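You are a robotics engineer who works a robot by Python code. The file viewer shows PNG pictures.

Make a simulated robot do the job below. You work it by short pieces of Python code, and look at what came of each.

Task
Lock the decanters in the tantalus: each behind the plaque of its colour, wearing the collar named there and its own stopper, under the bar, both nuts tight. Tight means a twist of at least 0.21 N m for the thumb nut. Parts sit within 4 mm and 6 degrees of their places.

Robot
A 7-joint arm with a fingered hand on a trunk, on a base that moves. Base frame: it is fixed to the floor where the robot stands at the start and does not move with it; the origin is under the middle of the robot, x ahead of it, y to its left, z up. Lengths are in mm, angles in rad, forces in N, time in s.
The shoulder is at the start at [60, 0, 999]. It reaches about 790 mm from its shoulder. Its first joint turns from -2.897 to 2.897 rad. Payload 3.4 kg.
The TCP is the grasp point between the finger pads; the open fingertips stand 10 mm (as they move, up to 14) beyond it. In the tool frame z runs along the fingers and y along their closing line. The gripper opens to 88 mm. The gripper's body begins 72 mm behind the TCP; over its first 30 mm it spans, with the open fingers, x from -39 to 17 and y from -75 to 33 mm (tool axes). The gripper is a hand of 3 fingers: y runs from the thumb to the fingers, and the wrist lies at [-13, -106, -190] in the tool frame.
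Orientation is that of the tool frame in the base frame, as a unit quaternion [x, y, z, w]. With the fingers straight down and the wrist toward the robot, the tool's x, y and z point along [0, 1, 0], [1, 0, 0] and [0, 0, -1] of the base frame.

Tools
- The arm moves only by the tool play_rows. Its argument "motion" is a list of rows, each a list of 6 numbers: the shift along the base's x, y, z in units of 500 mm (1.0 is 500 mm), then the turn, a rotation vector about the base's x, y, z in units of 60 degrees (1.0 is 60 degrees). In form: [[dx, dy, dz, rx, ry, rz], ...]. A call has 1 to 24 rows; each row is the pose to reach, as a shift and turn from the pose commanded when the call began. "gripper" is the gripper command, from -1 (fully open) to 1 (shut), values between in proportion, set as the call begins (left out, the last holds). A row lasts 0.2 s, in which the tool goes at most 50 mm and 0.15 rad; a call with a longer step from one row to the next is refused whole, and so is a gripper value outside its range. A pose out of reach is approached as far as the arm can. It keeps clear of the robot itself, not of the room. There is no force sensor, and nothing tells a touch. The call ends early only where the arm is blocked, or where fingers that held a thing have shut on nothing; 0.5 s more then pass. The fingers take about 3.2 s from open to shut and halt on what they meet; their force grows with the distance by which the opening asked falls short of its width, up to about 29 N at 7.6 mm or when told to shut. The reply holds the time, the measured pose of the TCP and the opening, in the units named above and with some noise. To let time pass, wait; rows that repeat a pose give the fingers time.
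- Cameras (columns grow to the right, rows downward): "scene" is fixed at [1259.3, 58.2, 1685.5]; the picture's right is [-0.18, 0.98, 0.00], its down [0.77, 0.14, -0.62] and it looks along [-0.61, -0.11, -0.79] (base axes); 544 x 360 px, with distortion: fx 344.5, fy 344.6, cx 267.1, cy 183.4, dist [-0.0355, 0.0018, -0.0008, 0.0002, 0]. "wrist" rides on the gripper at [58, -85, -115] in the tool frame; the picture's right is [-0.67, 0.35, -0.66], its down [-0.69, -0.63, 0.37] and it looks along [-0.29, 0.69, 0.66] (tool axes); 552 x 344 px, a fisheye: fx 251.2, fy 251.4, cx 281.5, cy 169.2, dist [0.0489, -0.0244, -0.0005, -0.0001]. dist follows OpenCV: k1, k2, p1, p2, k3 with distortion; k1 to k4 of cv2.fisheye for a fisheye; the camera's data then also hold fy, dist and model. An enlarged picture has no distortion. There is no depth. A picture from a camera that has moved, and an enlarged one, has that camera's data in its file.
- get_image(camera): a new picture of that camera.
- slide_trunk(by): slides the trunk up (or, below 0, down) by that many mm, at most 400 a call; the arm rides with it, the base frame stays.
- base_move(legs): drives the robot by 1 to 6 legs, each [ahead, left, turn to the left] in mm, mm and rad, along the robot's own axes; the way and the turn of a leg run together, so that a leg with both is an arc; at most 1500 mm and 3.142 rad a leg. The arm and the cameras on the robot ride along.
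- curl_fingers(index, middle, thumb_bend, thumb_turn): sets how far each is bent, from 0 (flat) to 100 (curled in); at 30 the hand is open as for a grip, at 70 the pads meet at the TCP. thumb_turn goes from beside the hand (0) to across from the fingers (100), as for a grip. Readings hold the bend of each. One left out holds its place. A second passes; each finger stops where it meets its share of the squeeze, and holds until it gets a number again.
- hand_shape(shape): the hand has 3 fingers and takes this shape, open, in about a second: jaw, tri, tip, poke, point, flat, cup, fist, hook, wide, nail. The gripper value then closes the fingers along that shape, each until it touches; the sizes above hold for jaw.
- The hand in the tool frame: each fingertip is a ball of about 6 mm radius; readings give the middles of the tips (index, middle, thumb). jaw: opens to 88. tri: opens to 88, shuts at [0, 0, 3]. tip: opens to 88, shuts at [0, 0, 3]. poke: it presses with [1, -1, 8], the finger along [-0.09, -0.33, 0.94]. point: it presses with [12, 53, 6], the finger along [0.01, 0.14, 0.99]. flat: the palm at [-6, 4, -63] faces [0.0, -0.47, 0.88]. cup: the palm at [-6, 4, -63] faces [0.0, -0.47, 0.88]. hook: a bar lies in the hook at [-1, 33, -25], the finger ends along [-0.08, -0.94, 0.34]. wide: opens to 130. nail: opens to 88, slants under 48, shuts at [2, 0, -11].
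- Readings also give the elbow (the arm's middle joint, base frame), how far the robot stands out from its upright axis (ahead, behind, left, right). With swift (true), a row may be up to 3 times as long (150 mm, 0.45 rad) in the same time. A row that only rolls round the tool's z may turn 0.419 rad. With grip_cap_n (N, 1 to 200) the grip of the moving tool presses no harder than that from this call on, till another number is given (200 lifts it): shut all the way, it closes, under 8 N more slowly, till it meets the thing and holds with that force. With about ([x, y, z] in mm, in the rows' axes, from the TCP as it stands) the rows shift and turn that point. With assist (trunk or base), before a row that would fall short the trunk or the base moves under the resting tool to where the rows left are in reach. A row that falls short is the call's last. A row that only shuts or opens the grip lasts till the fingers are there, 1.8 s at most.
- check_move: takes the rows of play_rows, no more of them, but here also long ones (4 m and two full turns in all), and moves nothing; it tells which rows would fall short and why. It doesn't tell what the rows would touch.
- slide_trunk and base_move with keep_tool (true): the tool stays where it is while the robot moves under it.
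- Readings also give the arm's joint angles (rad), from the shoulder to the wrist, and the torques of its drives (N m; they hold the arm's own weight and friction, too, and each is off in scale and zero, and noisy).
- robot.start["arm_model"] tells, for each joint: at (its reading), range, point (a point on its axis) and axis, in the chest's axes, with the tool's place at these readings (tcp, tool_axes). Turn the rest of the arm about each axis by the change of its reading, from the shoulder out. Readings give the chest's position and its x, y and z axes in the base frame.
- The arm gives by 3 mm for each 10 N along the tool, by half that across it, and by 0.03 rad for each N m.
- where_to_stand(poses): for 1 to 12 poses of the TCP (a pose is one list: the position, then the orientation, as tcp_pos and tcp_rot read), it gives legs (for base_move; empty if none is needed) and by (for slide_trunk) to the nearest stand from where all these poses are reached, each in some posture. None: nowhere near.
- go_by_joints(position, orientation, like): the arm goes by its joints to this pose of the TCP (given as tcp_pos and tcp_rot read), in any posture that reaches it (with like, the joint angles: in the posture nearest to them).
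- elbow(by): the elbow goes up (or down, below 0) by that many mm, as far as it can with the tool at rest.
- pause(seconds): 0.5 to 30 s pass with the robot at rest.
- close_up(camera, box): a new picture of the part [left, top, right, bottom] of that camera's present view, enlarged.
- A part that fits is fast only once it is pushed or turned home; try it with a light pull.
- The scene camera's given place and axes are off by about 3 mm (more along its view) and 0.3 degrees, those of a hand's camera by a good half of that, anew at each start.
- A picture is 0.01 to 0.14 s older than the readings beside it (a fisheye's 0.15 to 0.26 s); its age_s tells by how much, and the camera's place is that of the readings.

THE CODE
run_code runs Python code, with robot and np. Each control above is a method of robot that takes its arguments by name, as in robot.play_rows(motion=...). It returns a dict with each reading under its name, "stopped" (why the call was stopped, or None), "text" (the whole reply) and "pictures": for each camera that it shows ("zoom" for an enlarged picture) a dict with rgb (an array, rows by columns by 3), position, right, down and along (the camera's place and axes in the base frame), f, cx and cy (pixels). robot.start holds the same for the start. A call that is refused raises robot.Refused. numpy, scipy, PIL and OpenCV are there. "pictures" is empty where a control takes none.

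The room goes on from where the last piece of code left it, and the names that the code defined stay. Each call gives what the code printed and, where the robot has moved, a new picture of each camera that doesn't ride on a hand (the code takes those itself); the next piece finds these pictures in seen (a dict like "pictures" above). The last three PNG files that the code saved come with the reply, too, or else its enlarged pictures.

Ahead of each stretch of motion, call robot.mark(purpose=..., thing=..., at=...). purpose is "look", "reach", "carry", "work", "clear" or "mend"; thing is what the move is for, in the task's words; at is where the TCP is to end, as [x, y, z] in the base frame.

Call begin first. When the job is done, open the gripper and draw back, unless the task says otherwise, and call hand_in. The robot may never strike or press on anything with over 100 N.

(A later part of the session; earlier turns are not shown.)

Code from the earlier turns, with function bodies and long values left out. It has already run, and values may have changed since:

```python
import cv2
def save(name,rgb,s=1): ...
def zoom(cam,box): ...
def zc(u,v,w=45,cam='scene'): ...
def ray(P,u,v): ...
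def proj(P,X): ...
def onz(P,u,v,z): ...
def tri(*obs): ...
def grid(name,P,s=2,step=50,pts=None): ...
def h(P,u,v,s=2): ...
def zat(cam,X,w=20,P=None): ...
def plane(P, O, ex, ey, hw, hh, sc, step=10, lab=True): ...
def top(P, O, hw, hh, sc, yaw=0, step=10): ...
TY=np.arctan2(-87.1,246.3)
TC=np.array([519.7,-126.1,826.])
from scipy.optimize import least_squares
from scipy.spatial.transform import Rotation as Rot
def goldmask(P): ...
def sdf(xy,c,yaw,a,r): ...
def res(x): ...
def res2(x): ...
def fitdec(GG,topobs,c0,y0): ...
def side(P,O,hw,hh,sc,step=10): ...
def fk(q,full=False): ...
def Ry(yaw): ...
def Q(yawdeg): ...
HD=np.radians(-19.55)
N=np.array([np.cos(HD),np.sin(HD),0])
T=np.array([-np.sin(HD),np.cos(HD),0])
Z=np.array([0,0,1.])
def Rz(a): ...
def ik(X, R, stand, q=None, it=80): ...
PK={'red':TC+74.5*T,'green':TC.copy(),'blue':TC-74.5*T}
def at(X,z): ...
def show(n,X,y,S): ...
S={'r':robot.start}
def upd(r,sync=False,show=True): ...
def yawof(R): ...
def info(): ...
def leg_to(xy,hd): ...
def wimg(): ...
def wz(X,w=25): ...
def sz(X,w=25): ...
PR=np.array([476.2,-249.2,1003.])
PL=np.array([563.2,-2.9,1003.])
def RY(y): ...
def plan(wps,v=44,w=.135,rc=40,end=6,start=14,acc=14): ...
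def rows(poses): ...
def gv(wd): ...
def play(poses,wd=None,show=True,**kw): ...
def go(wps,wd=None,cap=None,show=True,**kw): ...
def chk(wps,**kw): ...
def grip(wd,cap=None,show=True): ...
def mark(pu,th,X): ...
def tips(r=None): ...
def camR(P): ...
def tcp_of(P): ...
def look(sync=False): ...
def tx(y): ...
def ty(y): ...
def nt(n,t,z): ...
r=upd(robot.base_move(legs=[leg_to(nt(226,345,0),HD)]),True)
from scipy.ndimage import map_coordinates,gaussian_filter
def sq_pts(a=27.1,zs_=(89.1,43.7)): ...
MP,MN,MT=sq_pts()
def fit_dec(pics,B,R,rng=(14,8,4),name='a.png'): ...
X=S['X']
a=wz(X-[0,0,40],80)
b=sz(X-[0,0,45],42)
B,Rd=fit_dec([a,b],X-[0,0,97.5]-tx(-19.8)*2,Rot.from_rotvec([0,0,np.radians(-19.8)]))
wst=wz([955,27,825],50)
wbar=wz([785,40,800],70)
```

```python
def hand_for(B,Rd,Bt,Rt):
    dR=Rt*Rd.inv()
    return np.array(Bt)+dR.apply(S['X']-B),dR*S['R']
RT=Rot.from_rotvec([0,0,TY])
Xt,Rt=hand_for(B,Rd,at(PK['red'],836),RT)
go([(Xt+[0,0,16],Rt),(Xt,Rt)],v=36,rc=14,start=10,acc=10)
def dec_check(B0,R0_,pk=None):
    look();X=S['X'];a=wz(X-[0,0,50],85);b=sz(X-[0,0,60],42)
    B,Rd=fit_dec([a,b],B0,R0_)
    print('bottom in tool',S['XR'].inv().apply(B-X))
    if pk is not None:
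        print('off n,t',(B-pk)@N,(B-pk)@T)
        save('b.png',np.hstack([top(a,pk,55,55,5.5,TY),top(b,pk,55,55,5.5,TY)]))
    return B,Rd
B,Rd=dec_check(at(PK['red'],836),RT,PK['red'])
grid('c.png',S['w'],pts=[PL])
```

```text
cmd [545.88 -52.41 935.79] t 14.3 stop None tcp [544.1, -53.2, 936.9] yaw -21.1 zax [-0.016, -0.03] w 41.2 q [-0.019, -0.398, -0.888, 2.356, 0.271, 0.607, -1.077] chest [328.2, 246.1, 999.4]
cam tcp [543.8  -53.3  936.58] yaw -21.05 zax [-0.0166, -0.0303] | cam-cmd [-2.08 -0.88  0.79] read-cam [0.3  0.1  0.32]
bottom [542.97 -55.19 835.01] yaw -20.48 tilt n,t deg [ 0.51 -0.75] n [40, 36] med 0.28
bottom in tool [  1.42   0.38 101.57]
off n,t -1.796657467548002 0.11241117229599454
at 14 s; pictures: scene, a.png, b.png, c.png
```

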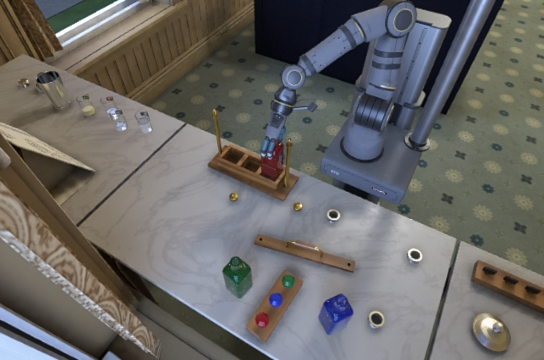

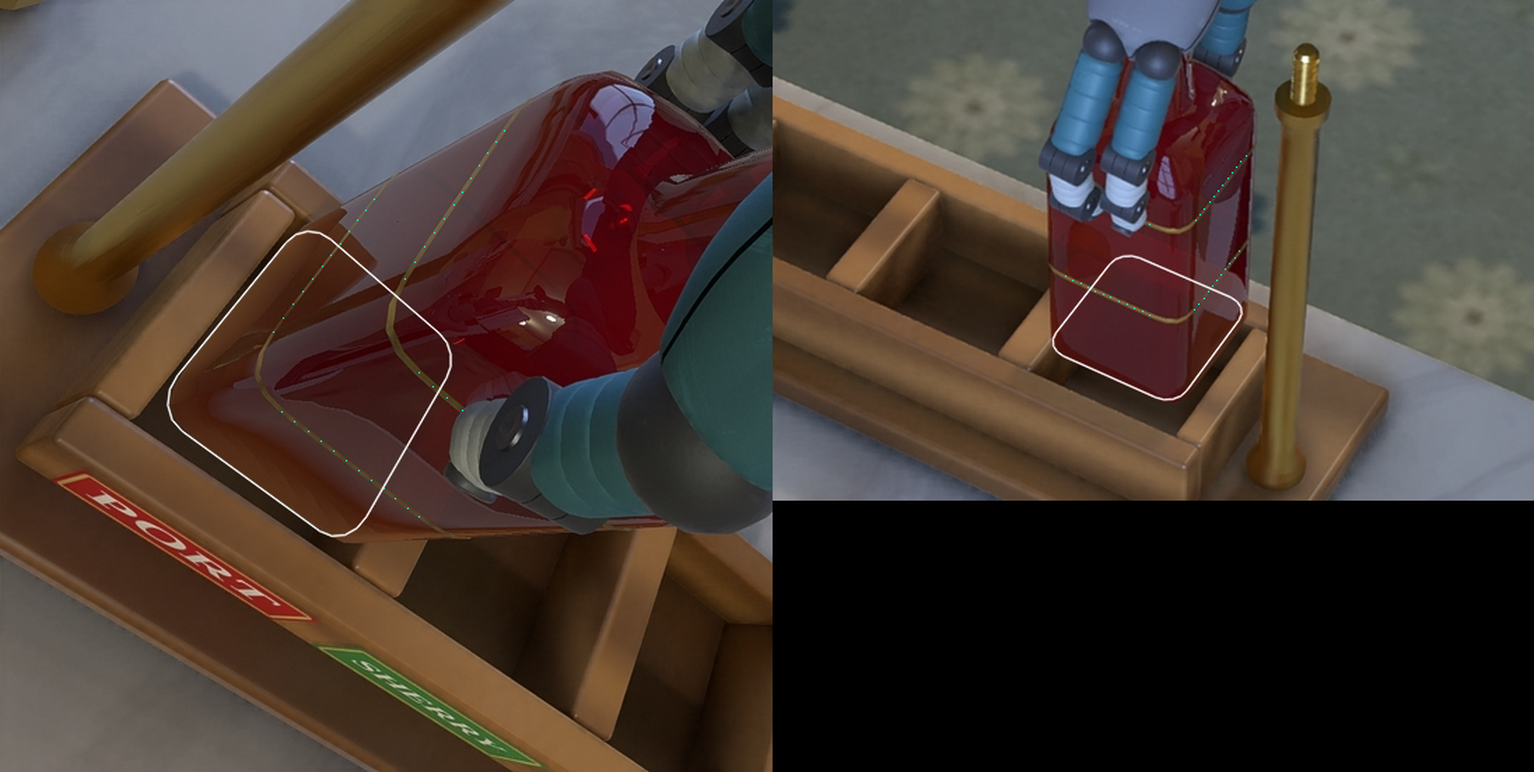

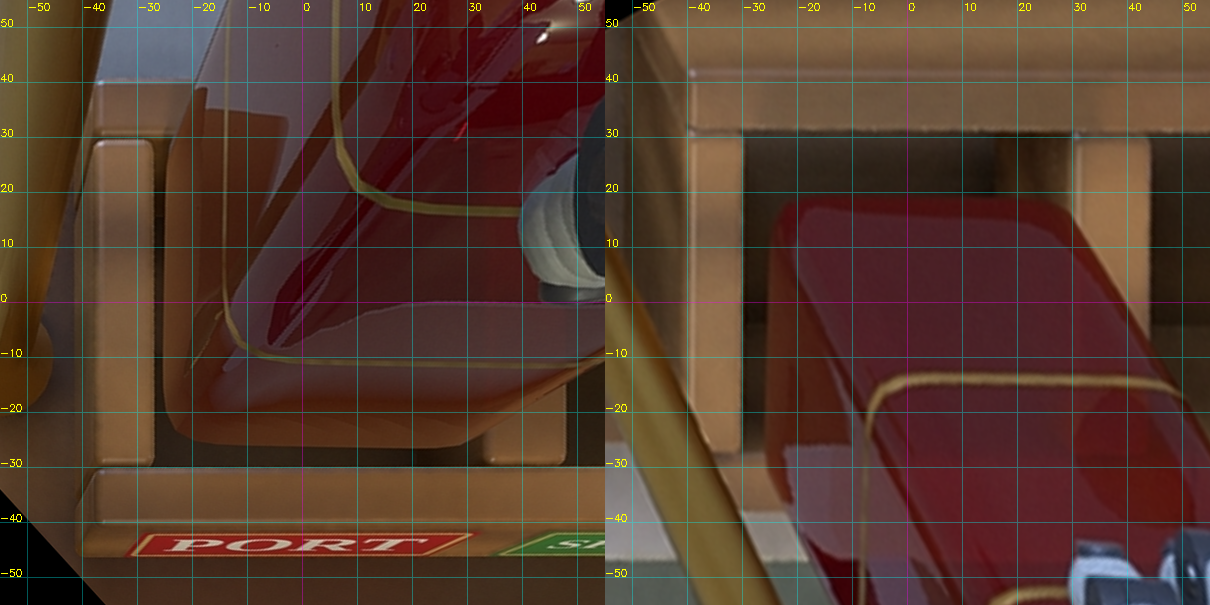

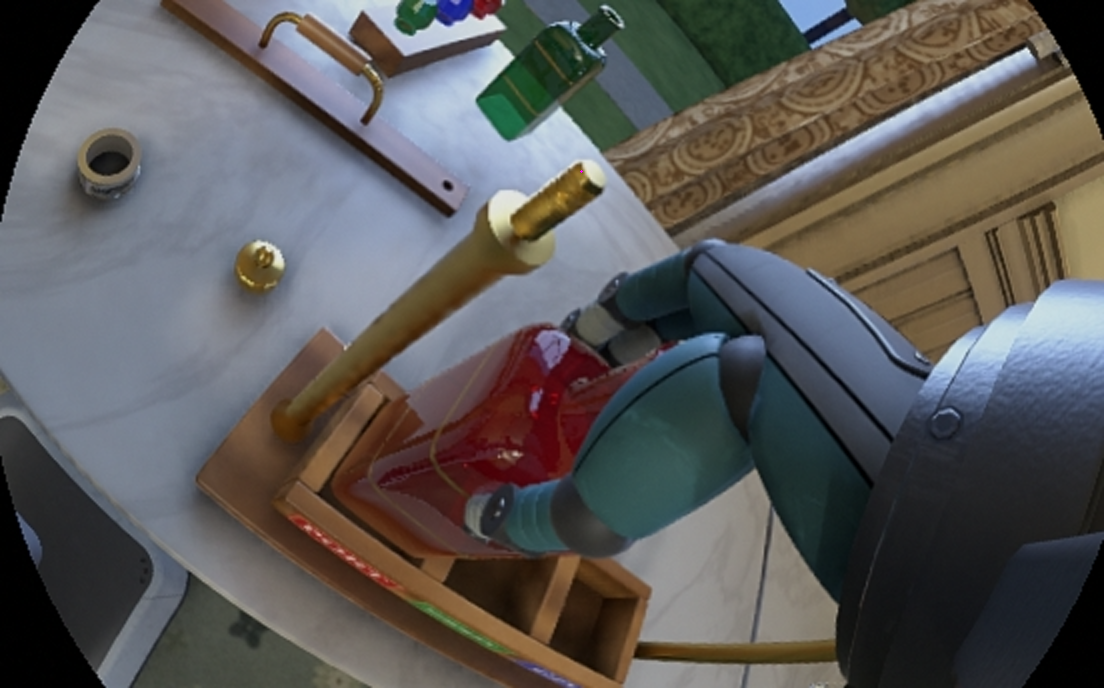

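```python
g=S['p']+1.8*N-2*T;Rg=Rot.from_rotvec([0,0,np.radians(.4)])*S['R']
print(S['r']['joint torques'])
go([(g-[0,0,4],Rg),(g-[0,0,47],Rg)],v=12,rc=2,start=4,acc=4,end=3)
print(S['r']['joint torques'],S['r']['fingertips'])
B,Rd=dec_check(at(PK['red'],790),RT,PK['red'])
```

```text
[-0.87, -0.93, 2.08, -4.31, 0.49, -0.27, 0.01]
cmd [546.9  -54.9  888.79] t 16.3 stop None tcp [546.8, -55.7, 891.1] yaw -20.6 zax [-0.012, -0.032] w 41.2 q [-0.253, -0.325, -1.161, 2.414, 0.429, 0.471, -1.295] chest [326.8, 247.7, 999.3]
[-0.55, 0.49, 0.72, -2.35, -0.07, -0.21, -0.1] [[4.9, 30.4, 2.8], [-9.5, 31.5, 3.6], [0.4, -30.3, 3.1]]
cam tcp [545.06 -55.78 891.52] yaw -20.63 zax [-0.0128, -0.0331] | cam-cmd [-1.84 -0.88  2.74] read-cam [ 1.74  0.08 -0.42]
bottom [544.2  -58.45 790.37] yaw -19.91 tilt n,t deg [ 0.48 -0.41] n [37, 13] med 0.07
bottom in tool [  0.8    0.16 101.19]
off n,t 0.4490200683759546 -2.5483326561512705
at 16 s; pictures: scene, a.png, b.png
```

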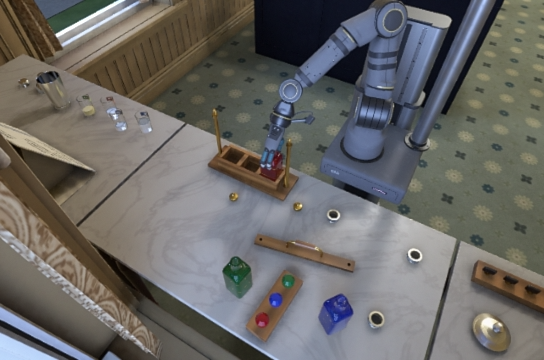

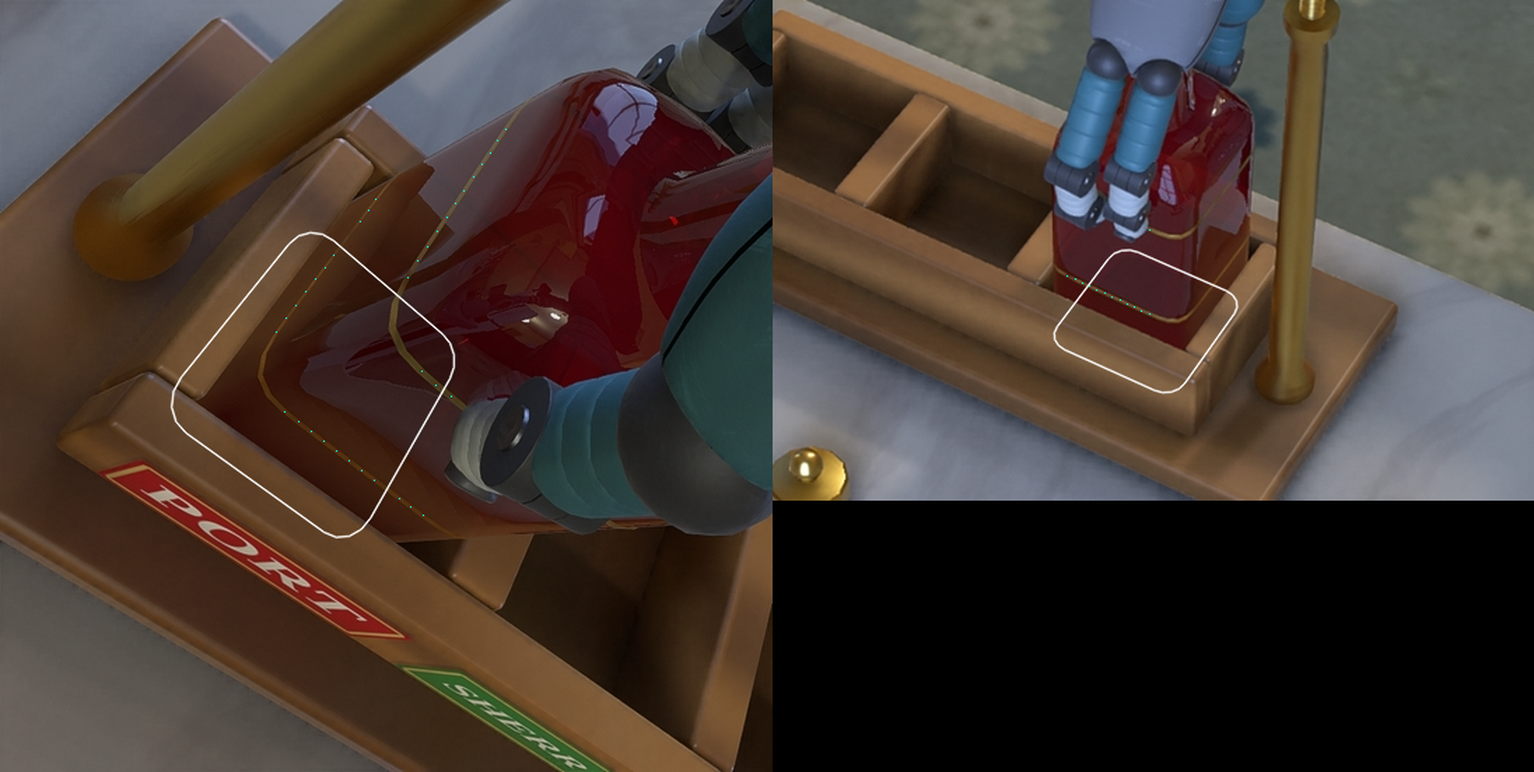

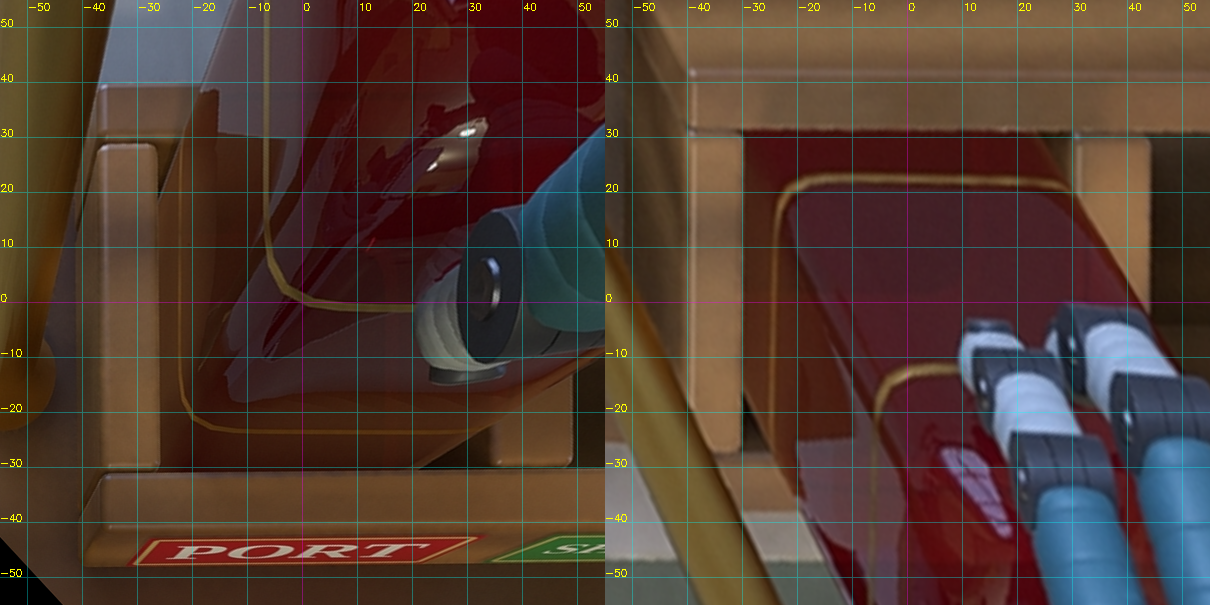

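```python
mark('clear','red decanter',at(S['p'],975))
grip(76)
GRN=np.array([919.,-79.8,927])
print(S['r']['time'])
```

```text
cmd [546.9  -54.9  888.79] t 17.8 stop None tcp [545.9, -55.9, 888.2] yaw -20.6 zax [-0.013, -0.031] w 77.1 q [-0.267, -0.325, -1.176, 2.421, 0.435, 0.461, -1.304] chest [326.0, 245.4, 1000.1]
[[4.6, 44.7, 3.9], [-10.3, 44.9, 4.3], [0.0, -44.7, 1.9]] [35.0, 35.0, 36.0, 98.0]
17.8
at 18 s; pictures: scene
```

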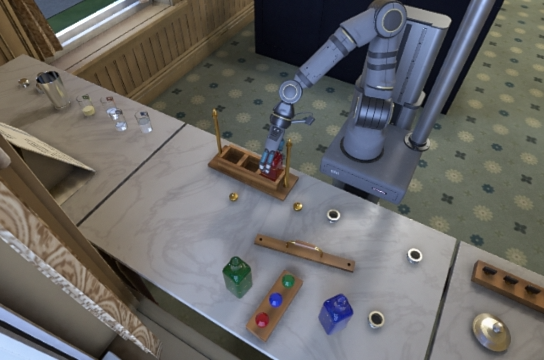

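```python
S['p']=S['p']+[-1,-.5,0]
mark('reach','green decanter',at(GRN,875))
g=GRN+tx(-29.4)*1.5
wp_=[(at(S['p'],985),-20),(at(g,975),-29.4),(at(g,884),-29.4)]
chk(wp_,rc=30)
go(wp_,rc=30)
look();X=S['X'];a=wz(X-[0,0,50],85);b=sz(X-[0,0,50],48)
Rg0=Rot.from_rotvec([0,0,np.radians(-29.4)])
B,Rd=fit_dec([a],at(GRN,778),Rg0,name='b.png')
B,Rd=fit_dec([a,b],at(GRN,778),Rg0)
save('c.png',np.hstack([top(a,at(GRN,z),40,40,6,np.radians(-29.4)) for z in (867,821.7)]))
```

```text
15 rows: every row is in reach
fingertips at the last pose, as now bent (base frame): [[961.0, -96.0, 880.0], [953.0, -109.0, 880.0], [881.0, -57.0, 882.0]]
cmd [919.74 -78.49 884.  ] t 22.0 stop None tcp [920.5, -80.7, 883.2] yaw -29.2 zax [0.002, 0.001] w 76.0 q [-0.127, 0.866, -0.571, 1.162, 0.721, 0.623, -0.428] chest [327.4, 246.8, 999.4]
cam tcp [918.6  -77.65 882.82] yaw -29.36 zax [-0.0009, 0.0003] | cam-cmd [-1.14  0.84 -1.18] read-cam [ 1.9  -3.05  0.38]
bottom [916.3  -79.16 772.01] yaw -29.04 tilt n,t deg [ 0.9  -0.58] n [42] med 0.05
bottom [916.75 -79.93 770.48] yaw -29.32 tilt n,t deg [ 0.76 -0.61] n [42, 40] med 0.28
at 22 s; pictures: scene, b.png, a.png, c.png
```

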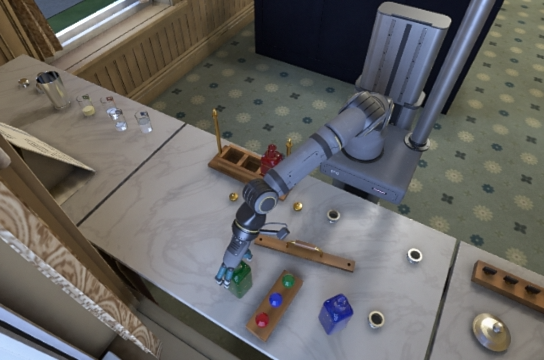

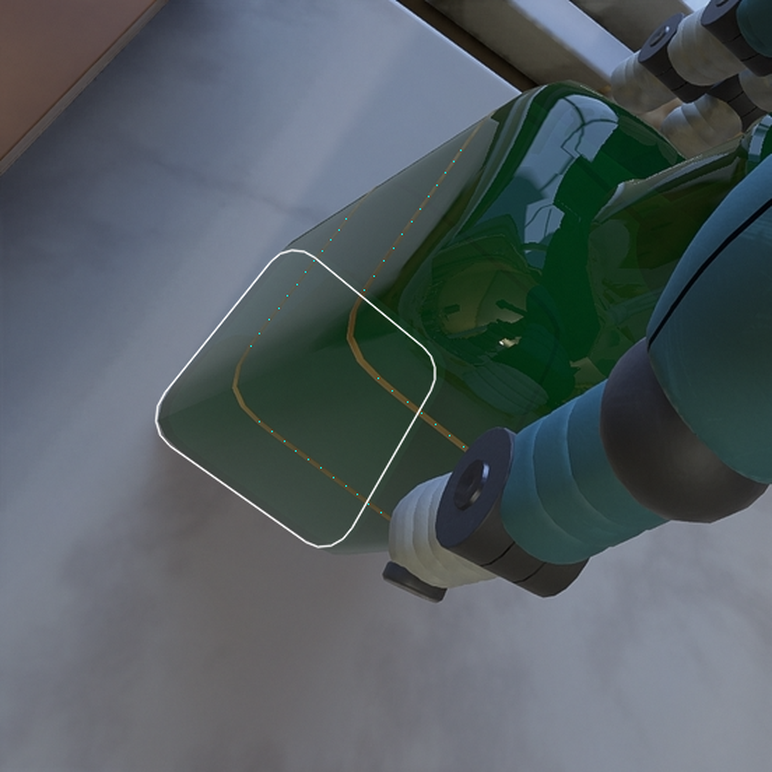

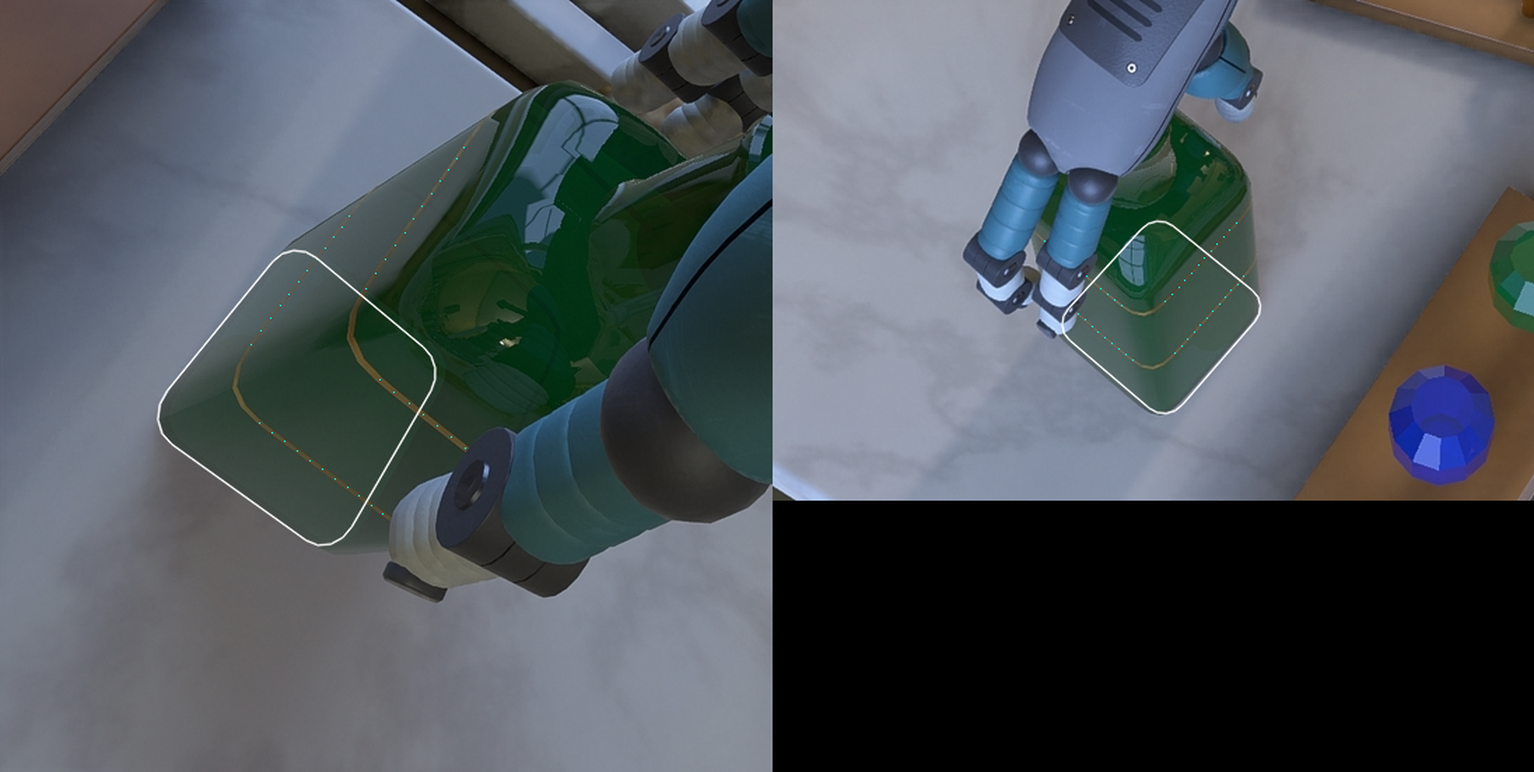

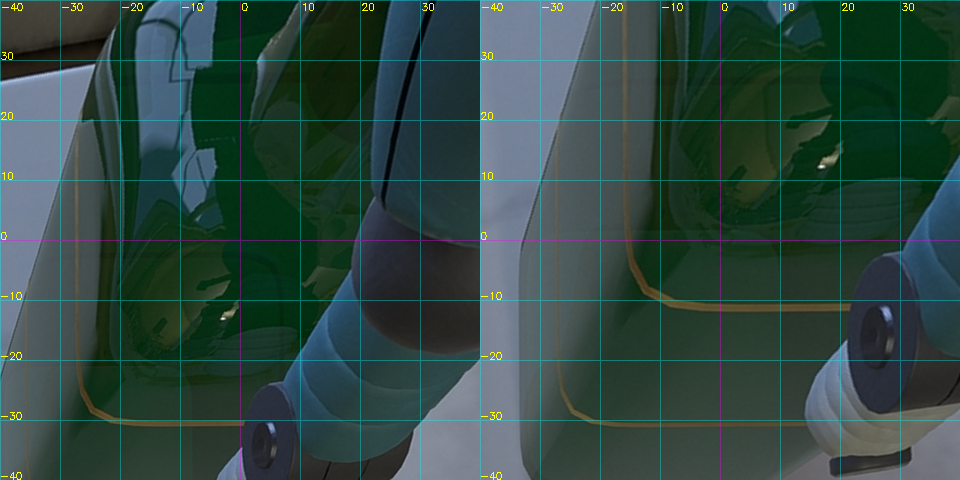

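```python
g=S['p']-tx(-29.4)*1.2-ty(-29.4)*.3-[0,0,9]
go([(g,None)],end=4,start=5,show=False)
grip(0)
```

```text
cmd [918.89 -79.39 875.  ] t 25.1 stop None tcp [919.0, -81.8, 875.9] yaw -29.2 zax [0.002, 0.001] w 42.2 q [-0.119, 0.874, -0.559, 1.168, 0.728, 0.607, -0.44] chest [327.5, 246.7, 999.4]
[[3.4, 29.1, 2.6], [-8.9, 29.5, 3.5], [-0.4, -31.2, 2.8]] [49.0, 49.0, 55.0, 100.0]
at 25 s; pictures: scene
```

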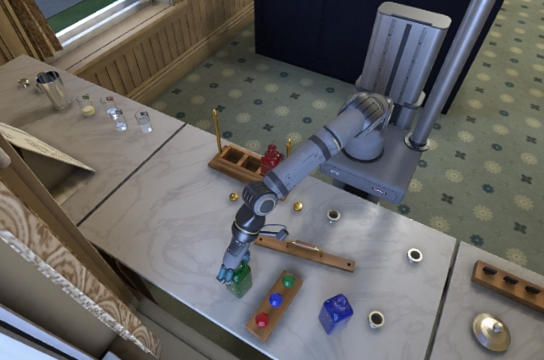

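```python
mark('carry','green decanter',at(PK['green'],890))
g=PK['green']+0.5*N
go([(at(S['p'],950),None),(at(g+95*N,953),-20),(at(g,953),-20),(at(g,938),-20)],v=38,rc=[40,50,12],start=8,acc=10)
B,Rd=dec_check(at(PK['green'],837),RT,PK['green'])
grid('c.png',S['w'],pts=[PL])
```

```text
cmd [ 520.17 -126.27  938.  ] t 29.5 stop None tcp [520.6, -124.3, 938.2] yaw -20.0 zax [-0.0, -0.003] w 40.3 q [0.487, 0.044, -0.654, 2.073, 0.81, 0.901, -1.611] chest [327.3, 245.7, 998.9]
cam tcp [ 519.46 -125.04  937.66] yaw -20.06 zax [0.0, -0.0019] | cam-cmd [-0.71  1.22 -0.34] read-cam [1.14 0.74 0.54]
bottom [ 519.72 -120.03  839.32] yaw -19.00 tilt n,t deg [ 0.05 -2.95] n [28, 38] med 0.22
bottom in tool [ 4.97 -1.55 98.33]
off n,t -2.0151219115925594 5.726502526009118
at 30 s; pictures: scene, a.png, b.png, c.png
```

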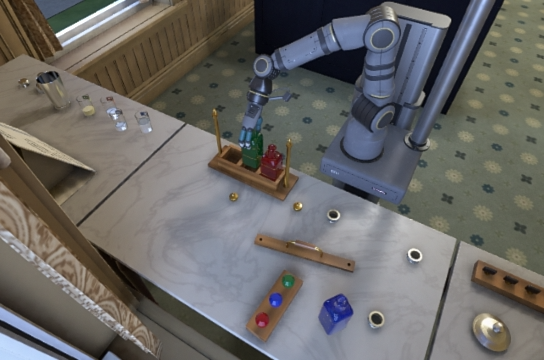

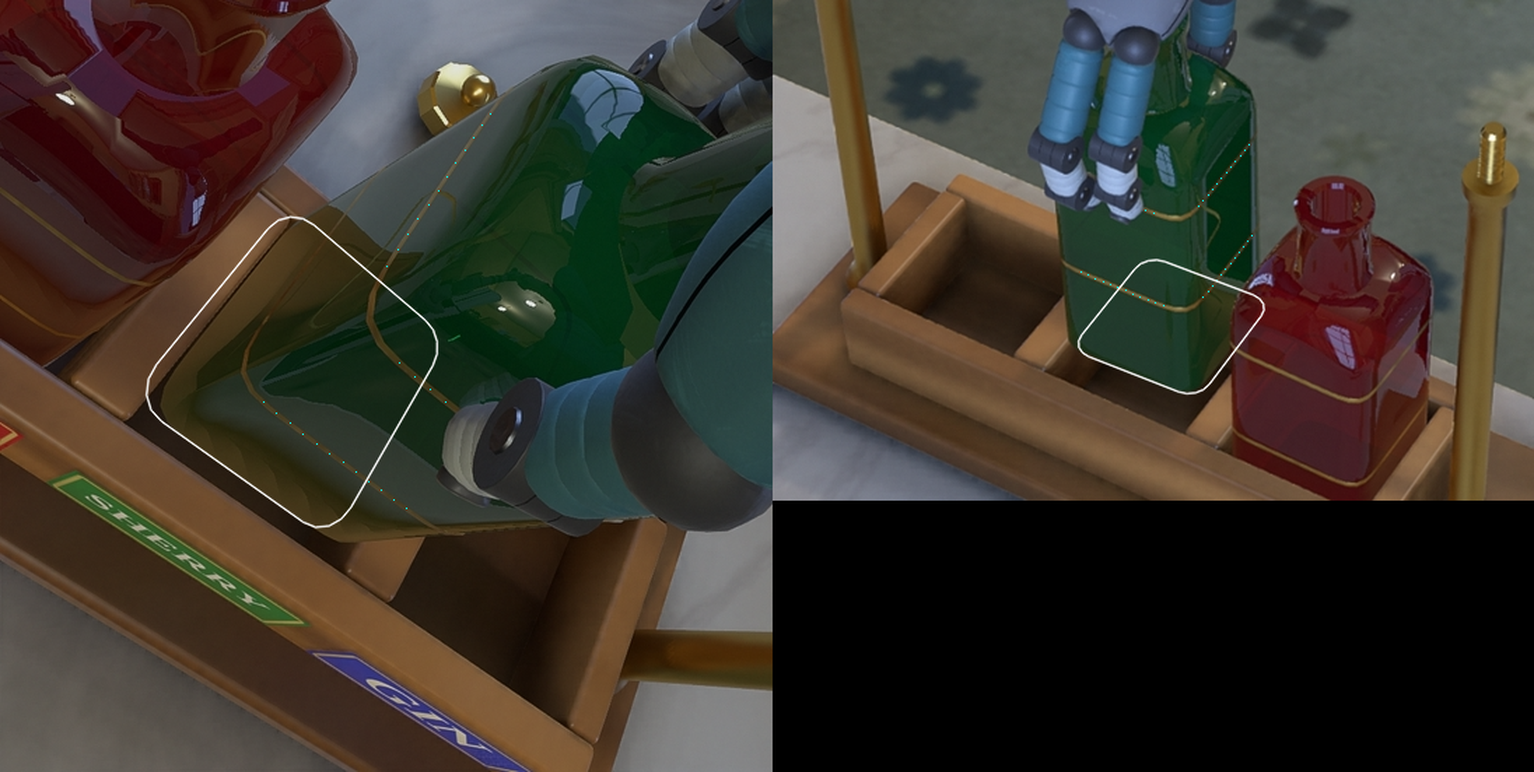

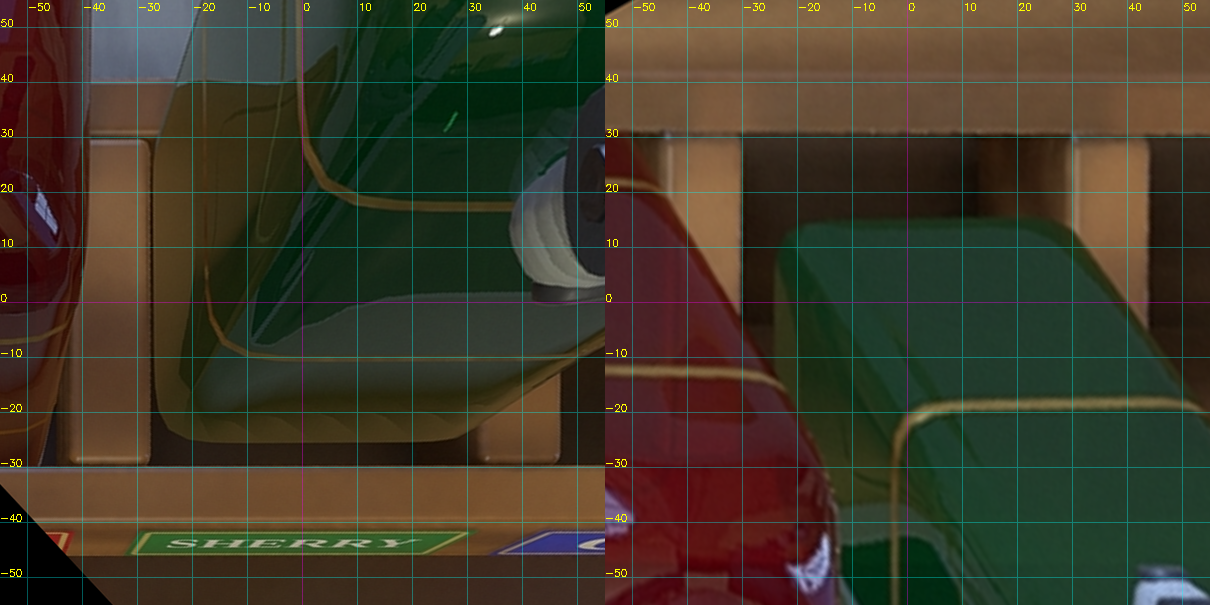

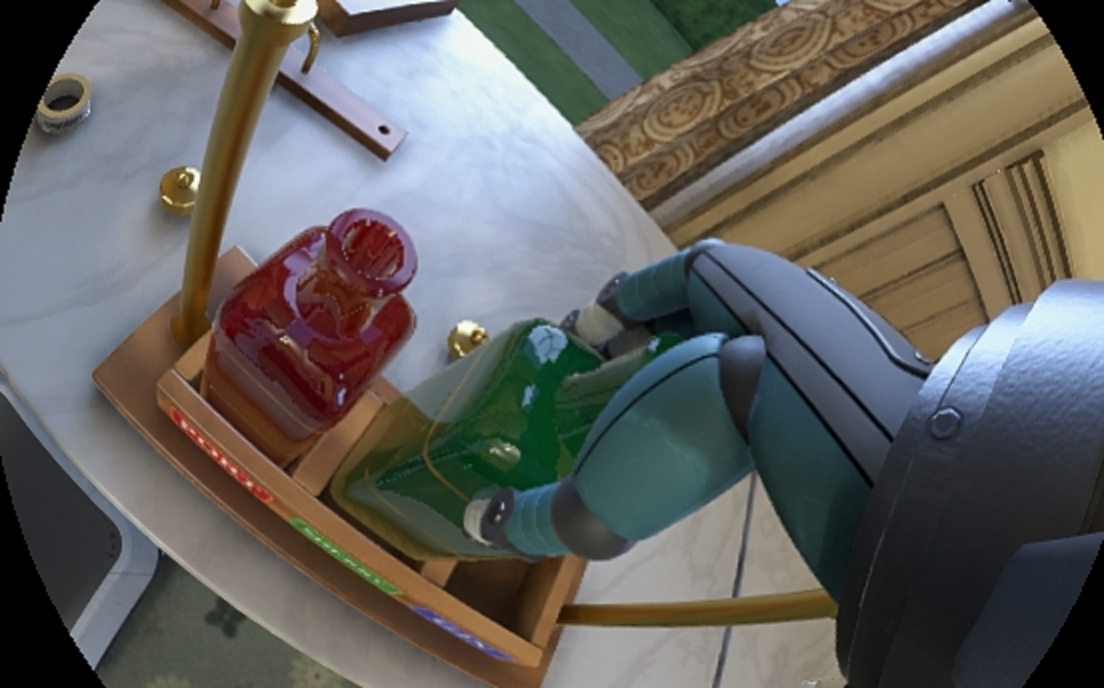

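```python
import inspect
def shift(P,d): 
    P=dict(P);P['position']=np.array(P['position'])+d;return P
def boost(P,k=2.2):
    P=dict(P);im=np.asarray(P['rgb']).astype(float)
    Y=np.clip((im[...,0]-.45*im[...,1]-.55*im[...,2])*k+100,0,255)
    return P
def bright(P,k=2):
    P=dict(P);P['rgb']=np.clip(np.asarray(P['rgb']).astype(float)*k,0,255).astype(np.uint8);return P
X=S['X'];a=bright(shift(wz(X-[0,0,50],85),2.4*T));b=bright(shift(sz(X-[0,0,60],42),-.7*N),1.5)
B,Rd=fit_dec([a,b],at(PK['green'],838)+4*T-2*N,Rot.from_rotvec(N*np.radians(1))*RT,rng=(14,10,6,4))
print((B-TC)@N,(B-TC)@T)
B1,Rd1=fit_dec([a],B,Rd,rng=(6,4),name='b.png');print((B1-TC)@N,(B1-TC)@T)
B1,Rd1=fit_dec([b],B,Rd,rng=(6,4),name='b.png');print((B1-TC)@N,(B1-TC)@T)
```

```text
bottom [ 518.86 -121.33  840.27] yaw -18.97 tilt n,t deg [ 0.12 -0.67] n [32, 40] med 0.13
-2.382613689829124 4.212209366710283
bottom [ 519.27 -121.3   838.42] yaw -18.99 tilt n,t deg [ 0.36 -1.01] n [32] med 0.03
-2.011921242550858 4.380254313595542
bottom [ 507.65 -124.33  826.16] yaw -18.93 tilt n,t deg [-0.84 -1.12] n [39] med 0.04
-11.950420938481392 -2.368146081652792
at 30 s; pictures: a.png, b.png
```

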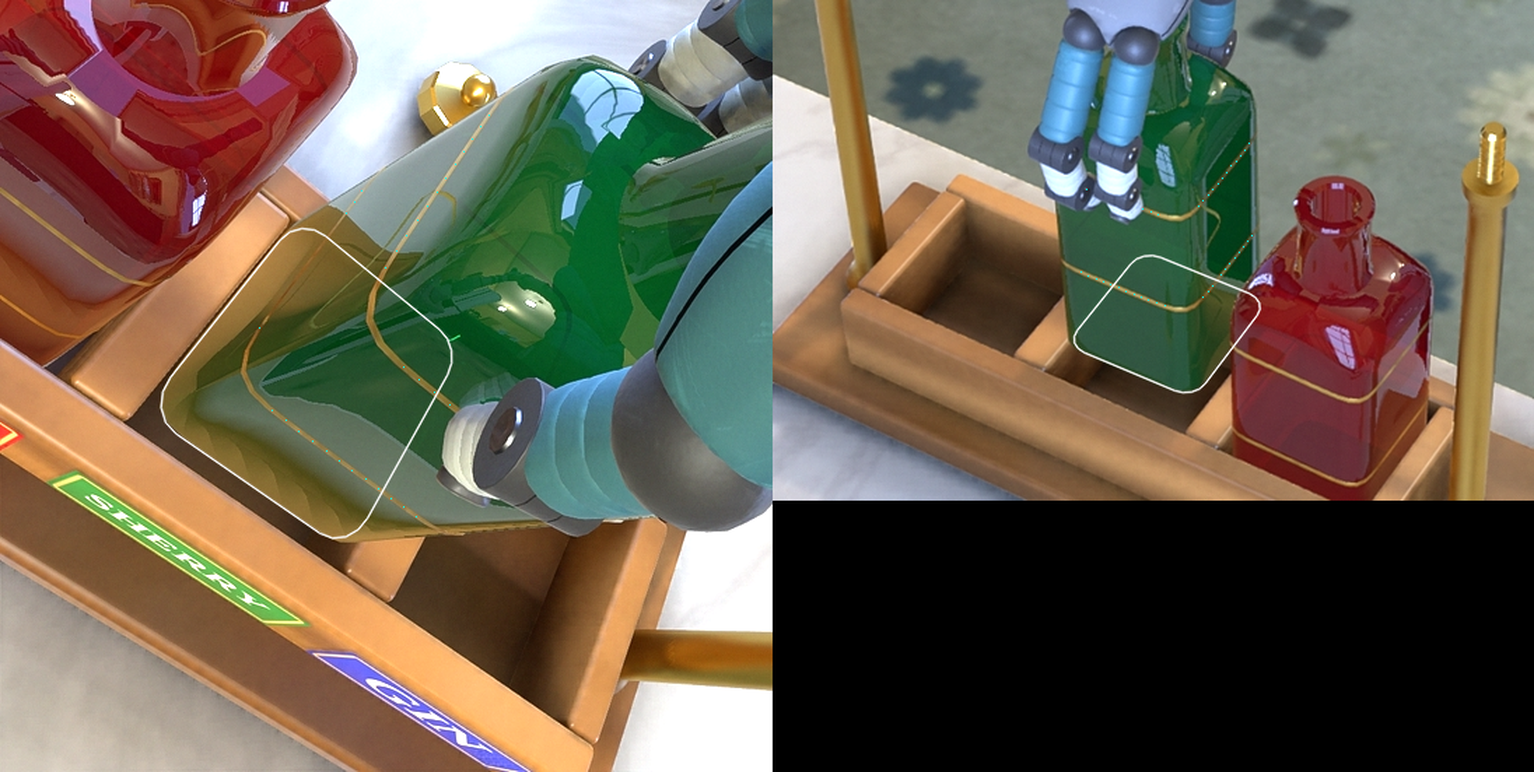

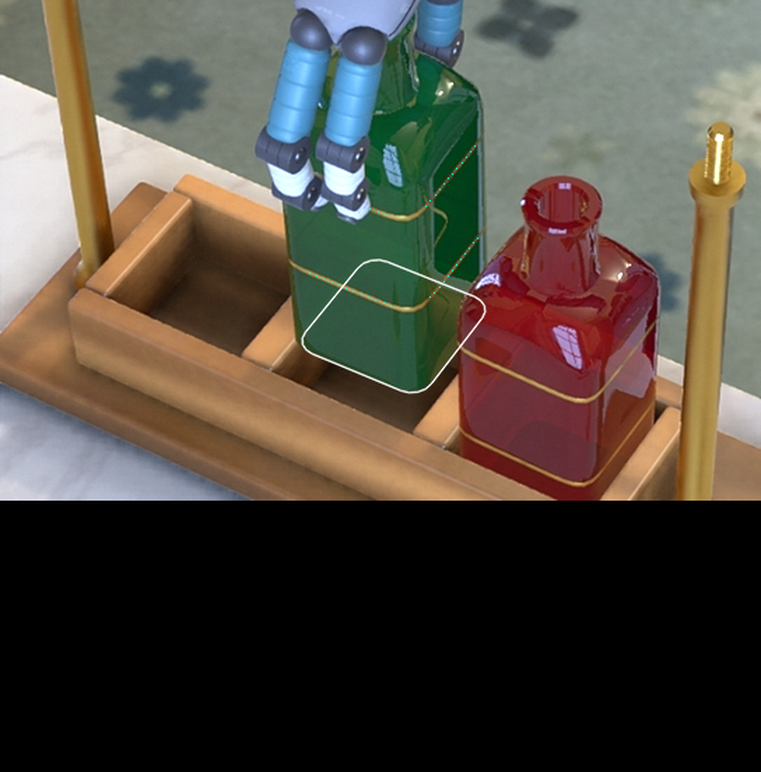

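```python
def corr(B,Rd,Bt,Rt,Xreg):
    dR=Rt*Rd.inv()
    return S['p']+(np.array(Bt)+dR.apply(Xreg-B))-Xreg,dR*S['R']
g,Rg=corr(B,Rd,at(TC,834),RT,S['X']+2.4*T);print(g-S['p'])
print(S['r']['joint torques'])
go([(g,Rg),(g-[0,0,44],Rg)],v=12,rc=2,start=4,acc=4,end=3)
print(S['r']['joint torques'],S['r']['fingertips'])
B,Rd=dec_check(at(TC,790),RT,TC)
```

```text
[ 1.02 -3.64 -6.26]
[-0.8, -5.16, 0.27, -3.92, 0.63, 0.08, 0.09]
cmd [ 521.19 -129.91  887.74] t 31.3 stop None tcp [521.0, -129.9, 891.6] yaw -20.4 zax [0.004, -0.012] w 39.7 q [0.522, 0.171, -0.634, 2.126, 1.004, 0.833, -1.817] chest [327.7, 247.5, 999.4]
[-0.17, -3.37, -0.44, -2.22, 0.2, -0.24, -0.05] [[4.6, 29.0, 3.6], [-10.2, 28.3, 4.1], [0.3, -32.2, 1.8]]
cam tcp [ 520.95 -129.97  889.21] yaw -20.41 zax [0.0028, -0.0112] | cam-cmd [-0.24 -0.06  1.47] read-cam [0.05 0.07 2.39]
bottom [ 520.18 -127.01  790.68] yaw -20.40 tilt n,t deg [0.25 0.11] n [17, 37] med 0.09
bottom in tool [ 3.45 -2.4  98.48]
off n,t 0.7548254766170631 -0.6945884887813325
at 31 s; pictures: scene, a.png, b.png
```

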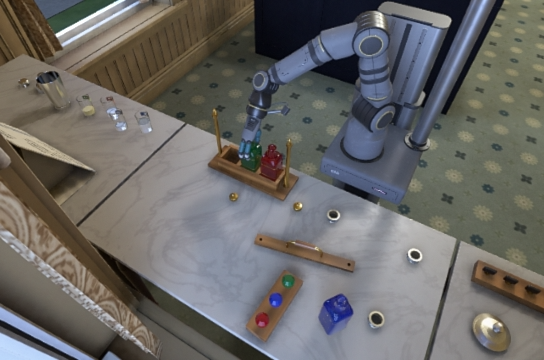

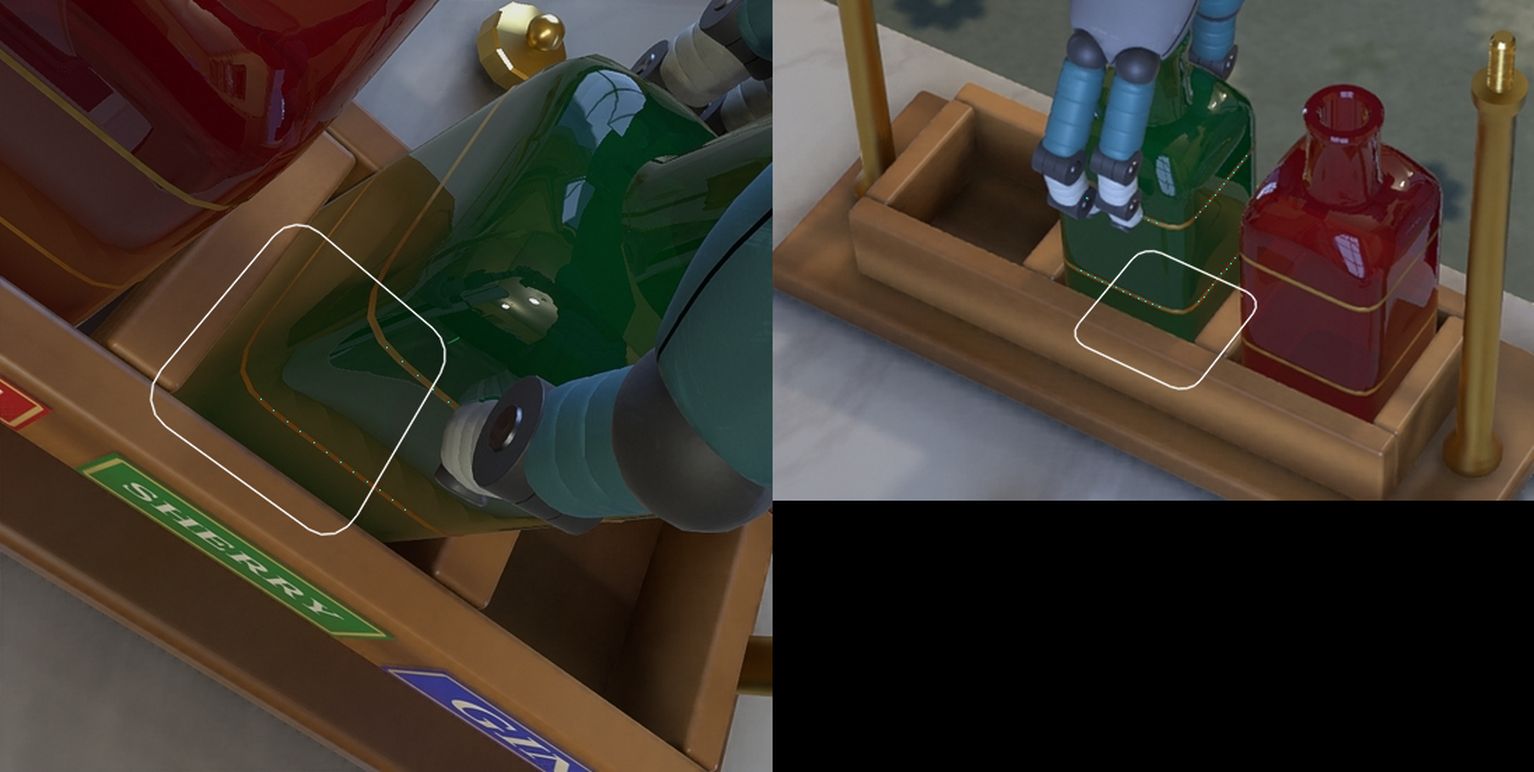

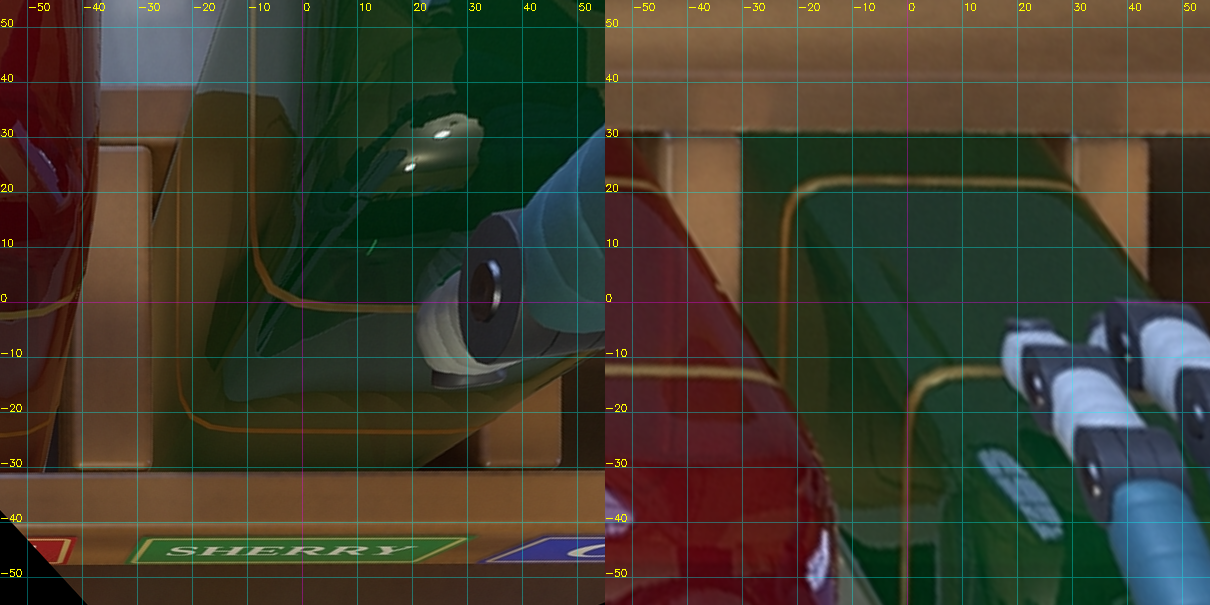

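```python
mark('clear','green decanter',at(S['p'],975))
grip(76,show=False)
BLU=np.array([970.,174.4,927])
mark('reach','blue decanter',at(BLU,875))
g=BLU+tx(-55.1)*1.0-1.5*N
wp_=[(at(S['p'],980),-20),(at(S['p']+130*N+15*T,985),-22),(at(g,975),-55.1),(at(g,884),-55.1)]
chk(wp_,rc=[28,70,30])
go(wp_,rc=[28,70,30])
look();X=S['X'];a=wz(X-[0,0,50],85);b=sz(X-[0,0,50],48)
Rg0=Rot.from_rotvec([0,0,np.radians(-55.1)])
B,Rd=fit_dec([bright(a,1.5),b],at(BLU,776),Rg0)
print('axis at grip in tool',S['XR'].inv().apply(B+Rd.apply([0,0,100])-X))
save('c.png',np.hstack([top(a,at(BLU,z),40,40,6,np.radians(-55.1)) for z in (867,821.7)]))
```

```text
20 rows: every row is in reach
fingertips at the last pose, as now bent (base frame): [[997.0, 144.0, 879.0], [987.0, 133.0, 881.0], [944.0, 212.0, 882.0]]
cmd [969.41 175.47 884.  ] t 38.1 stop None tcp [967.2, 177.1, 885.1] yaw -55.1 zax [0.001, 0.003] w 76.9 q [-0.691, 0.857, -0.508, 1.138, -0.213, 0.864, 1.14] chest [327.5, 246.6, 999.5]
cam tcp [967.98 177.59 883.68] yaw -55.08 zax [0.0002, 0.0022] | cam-cmd [-1.43  2.12 -0.32] read-cam [-0.78 -0.49  1.42]
bottom [968.85 175.63 771.46] yaw -54.46 tilt n,t deg [-0.38 -1.42] n [43, 34] med 0.51
axis at grip in tool [-2.83  3.04 12.24]
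at 38 s; pictures: scene, a.png, c.png
```

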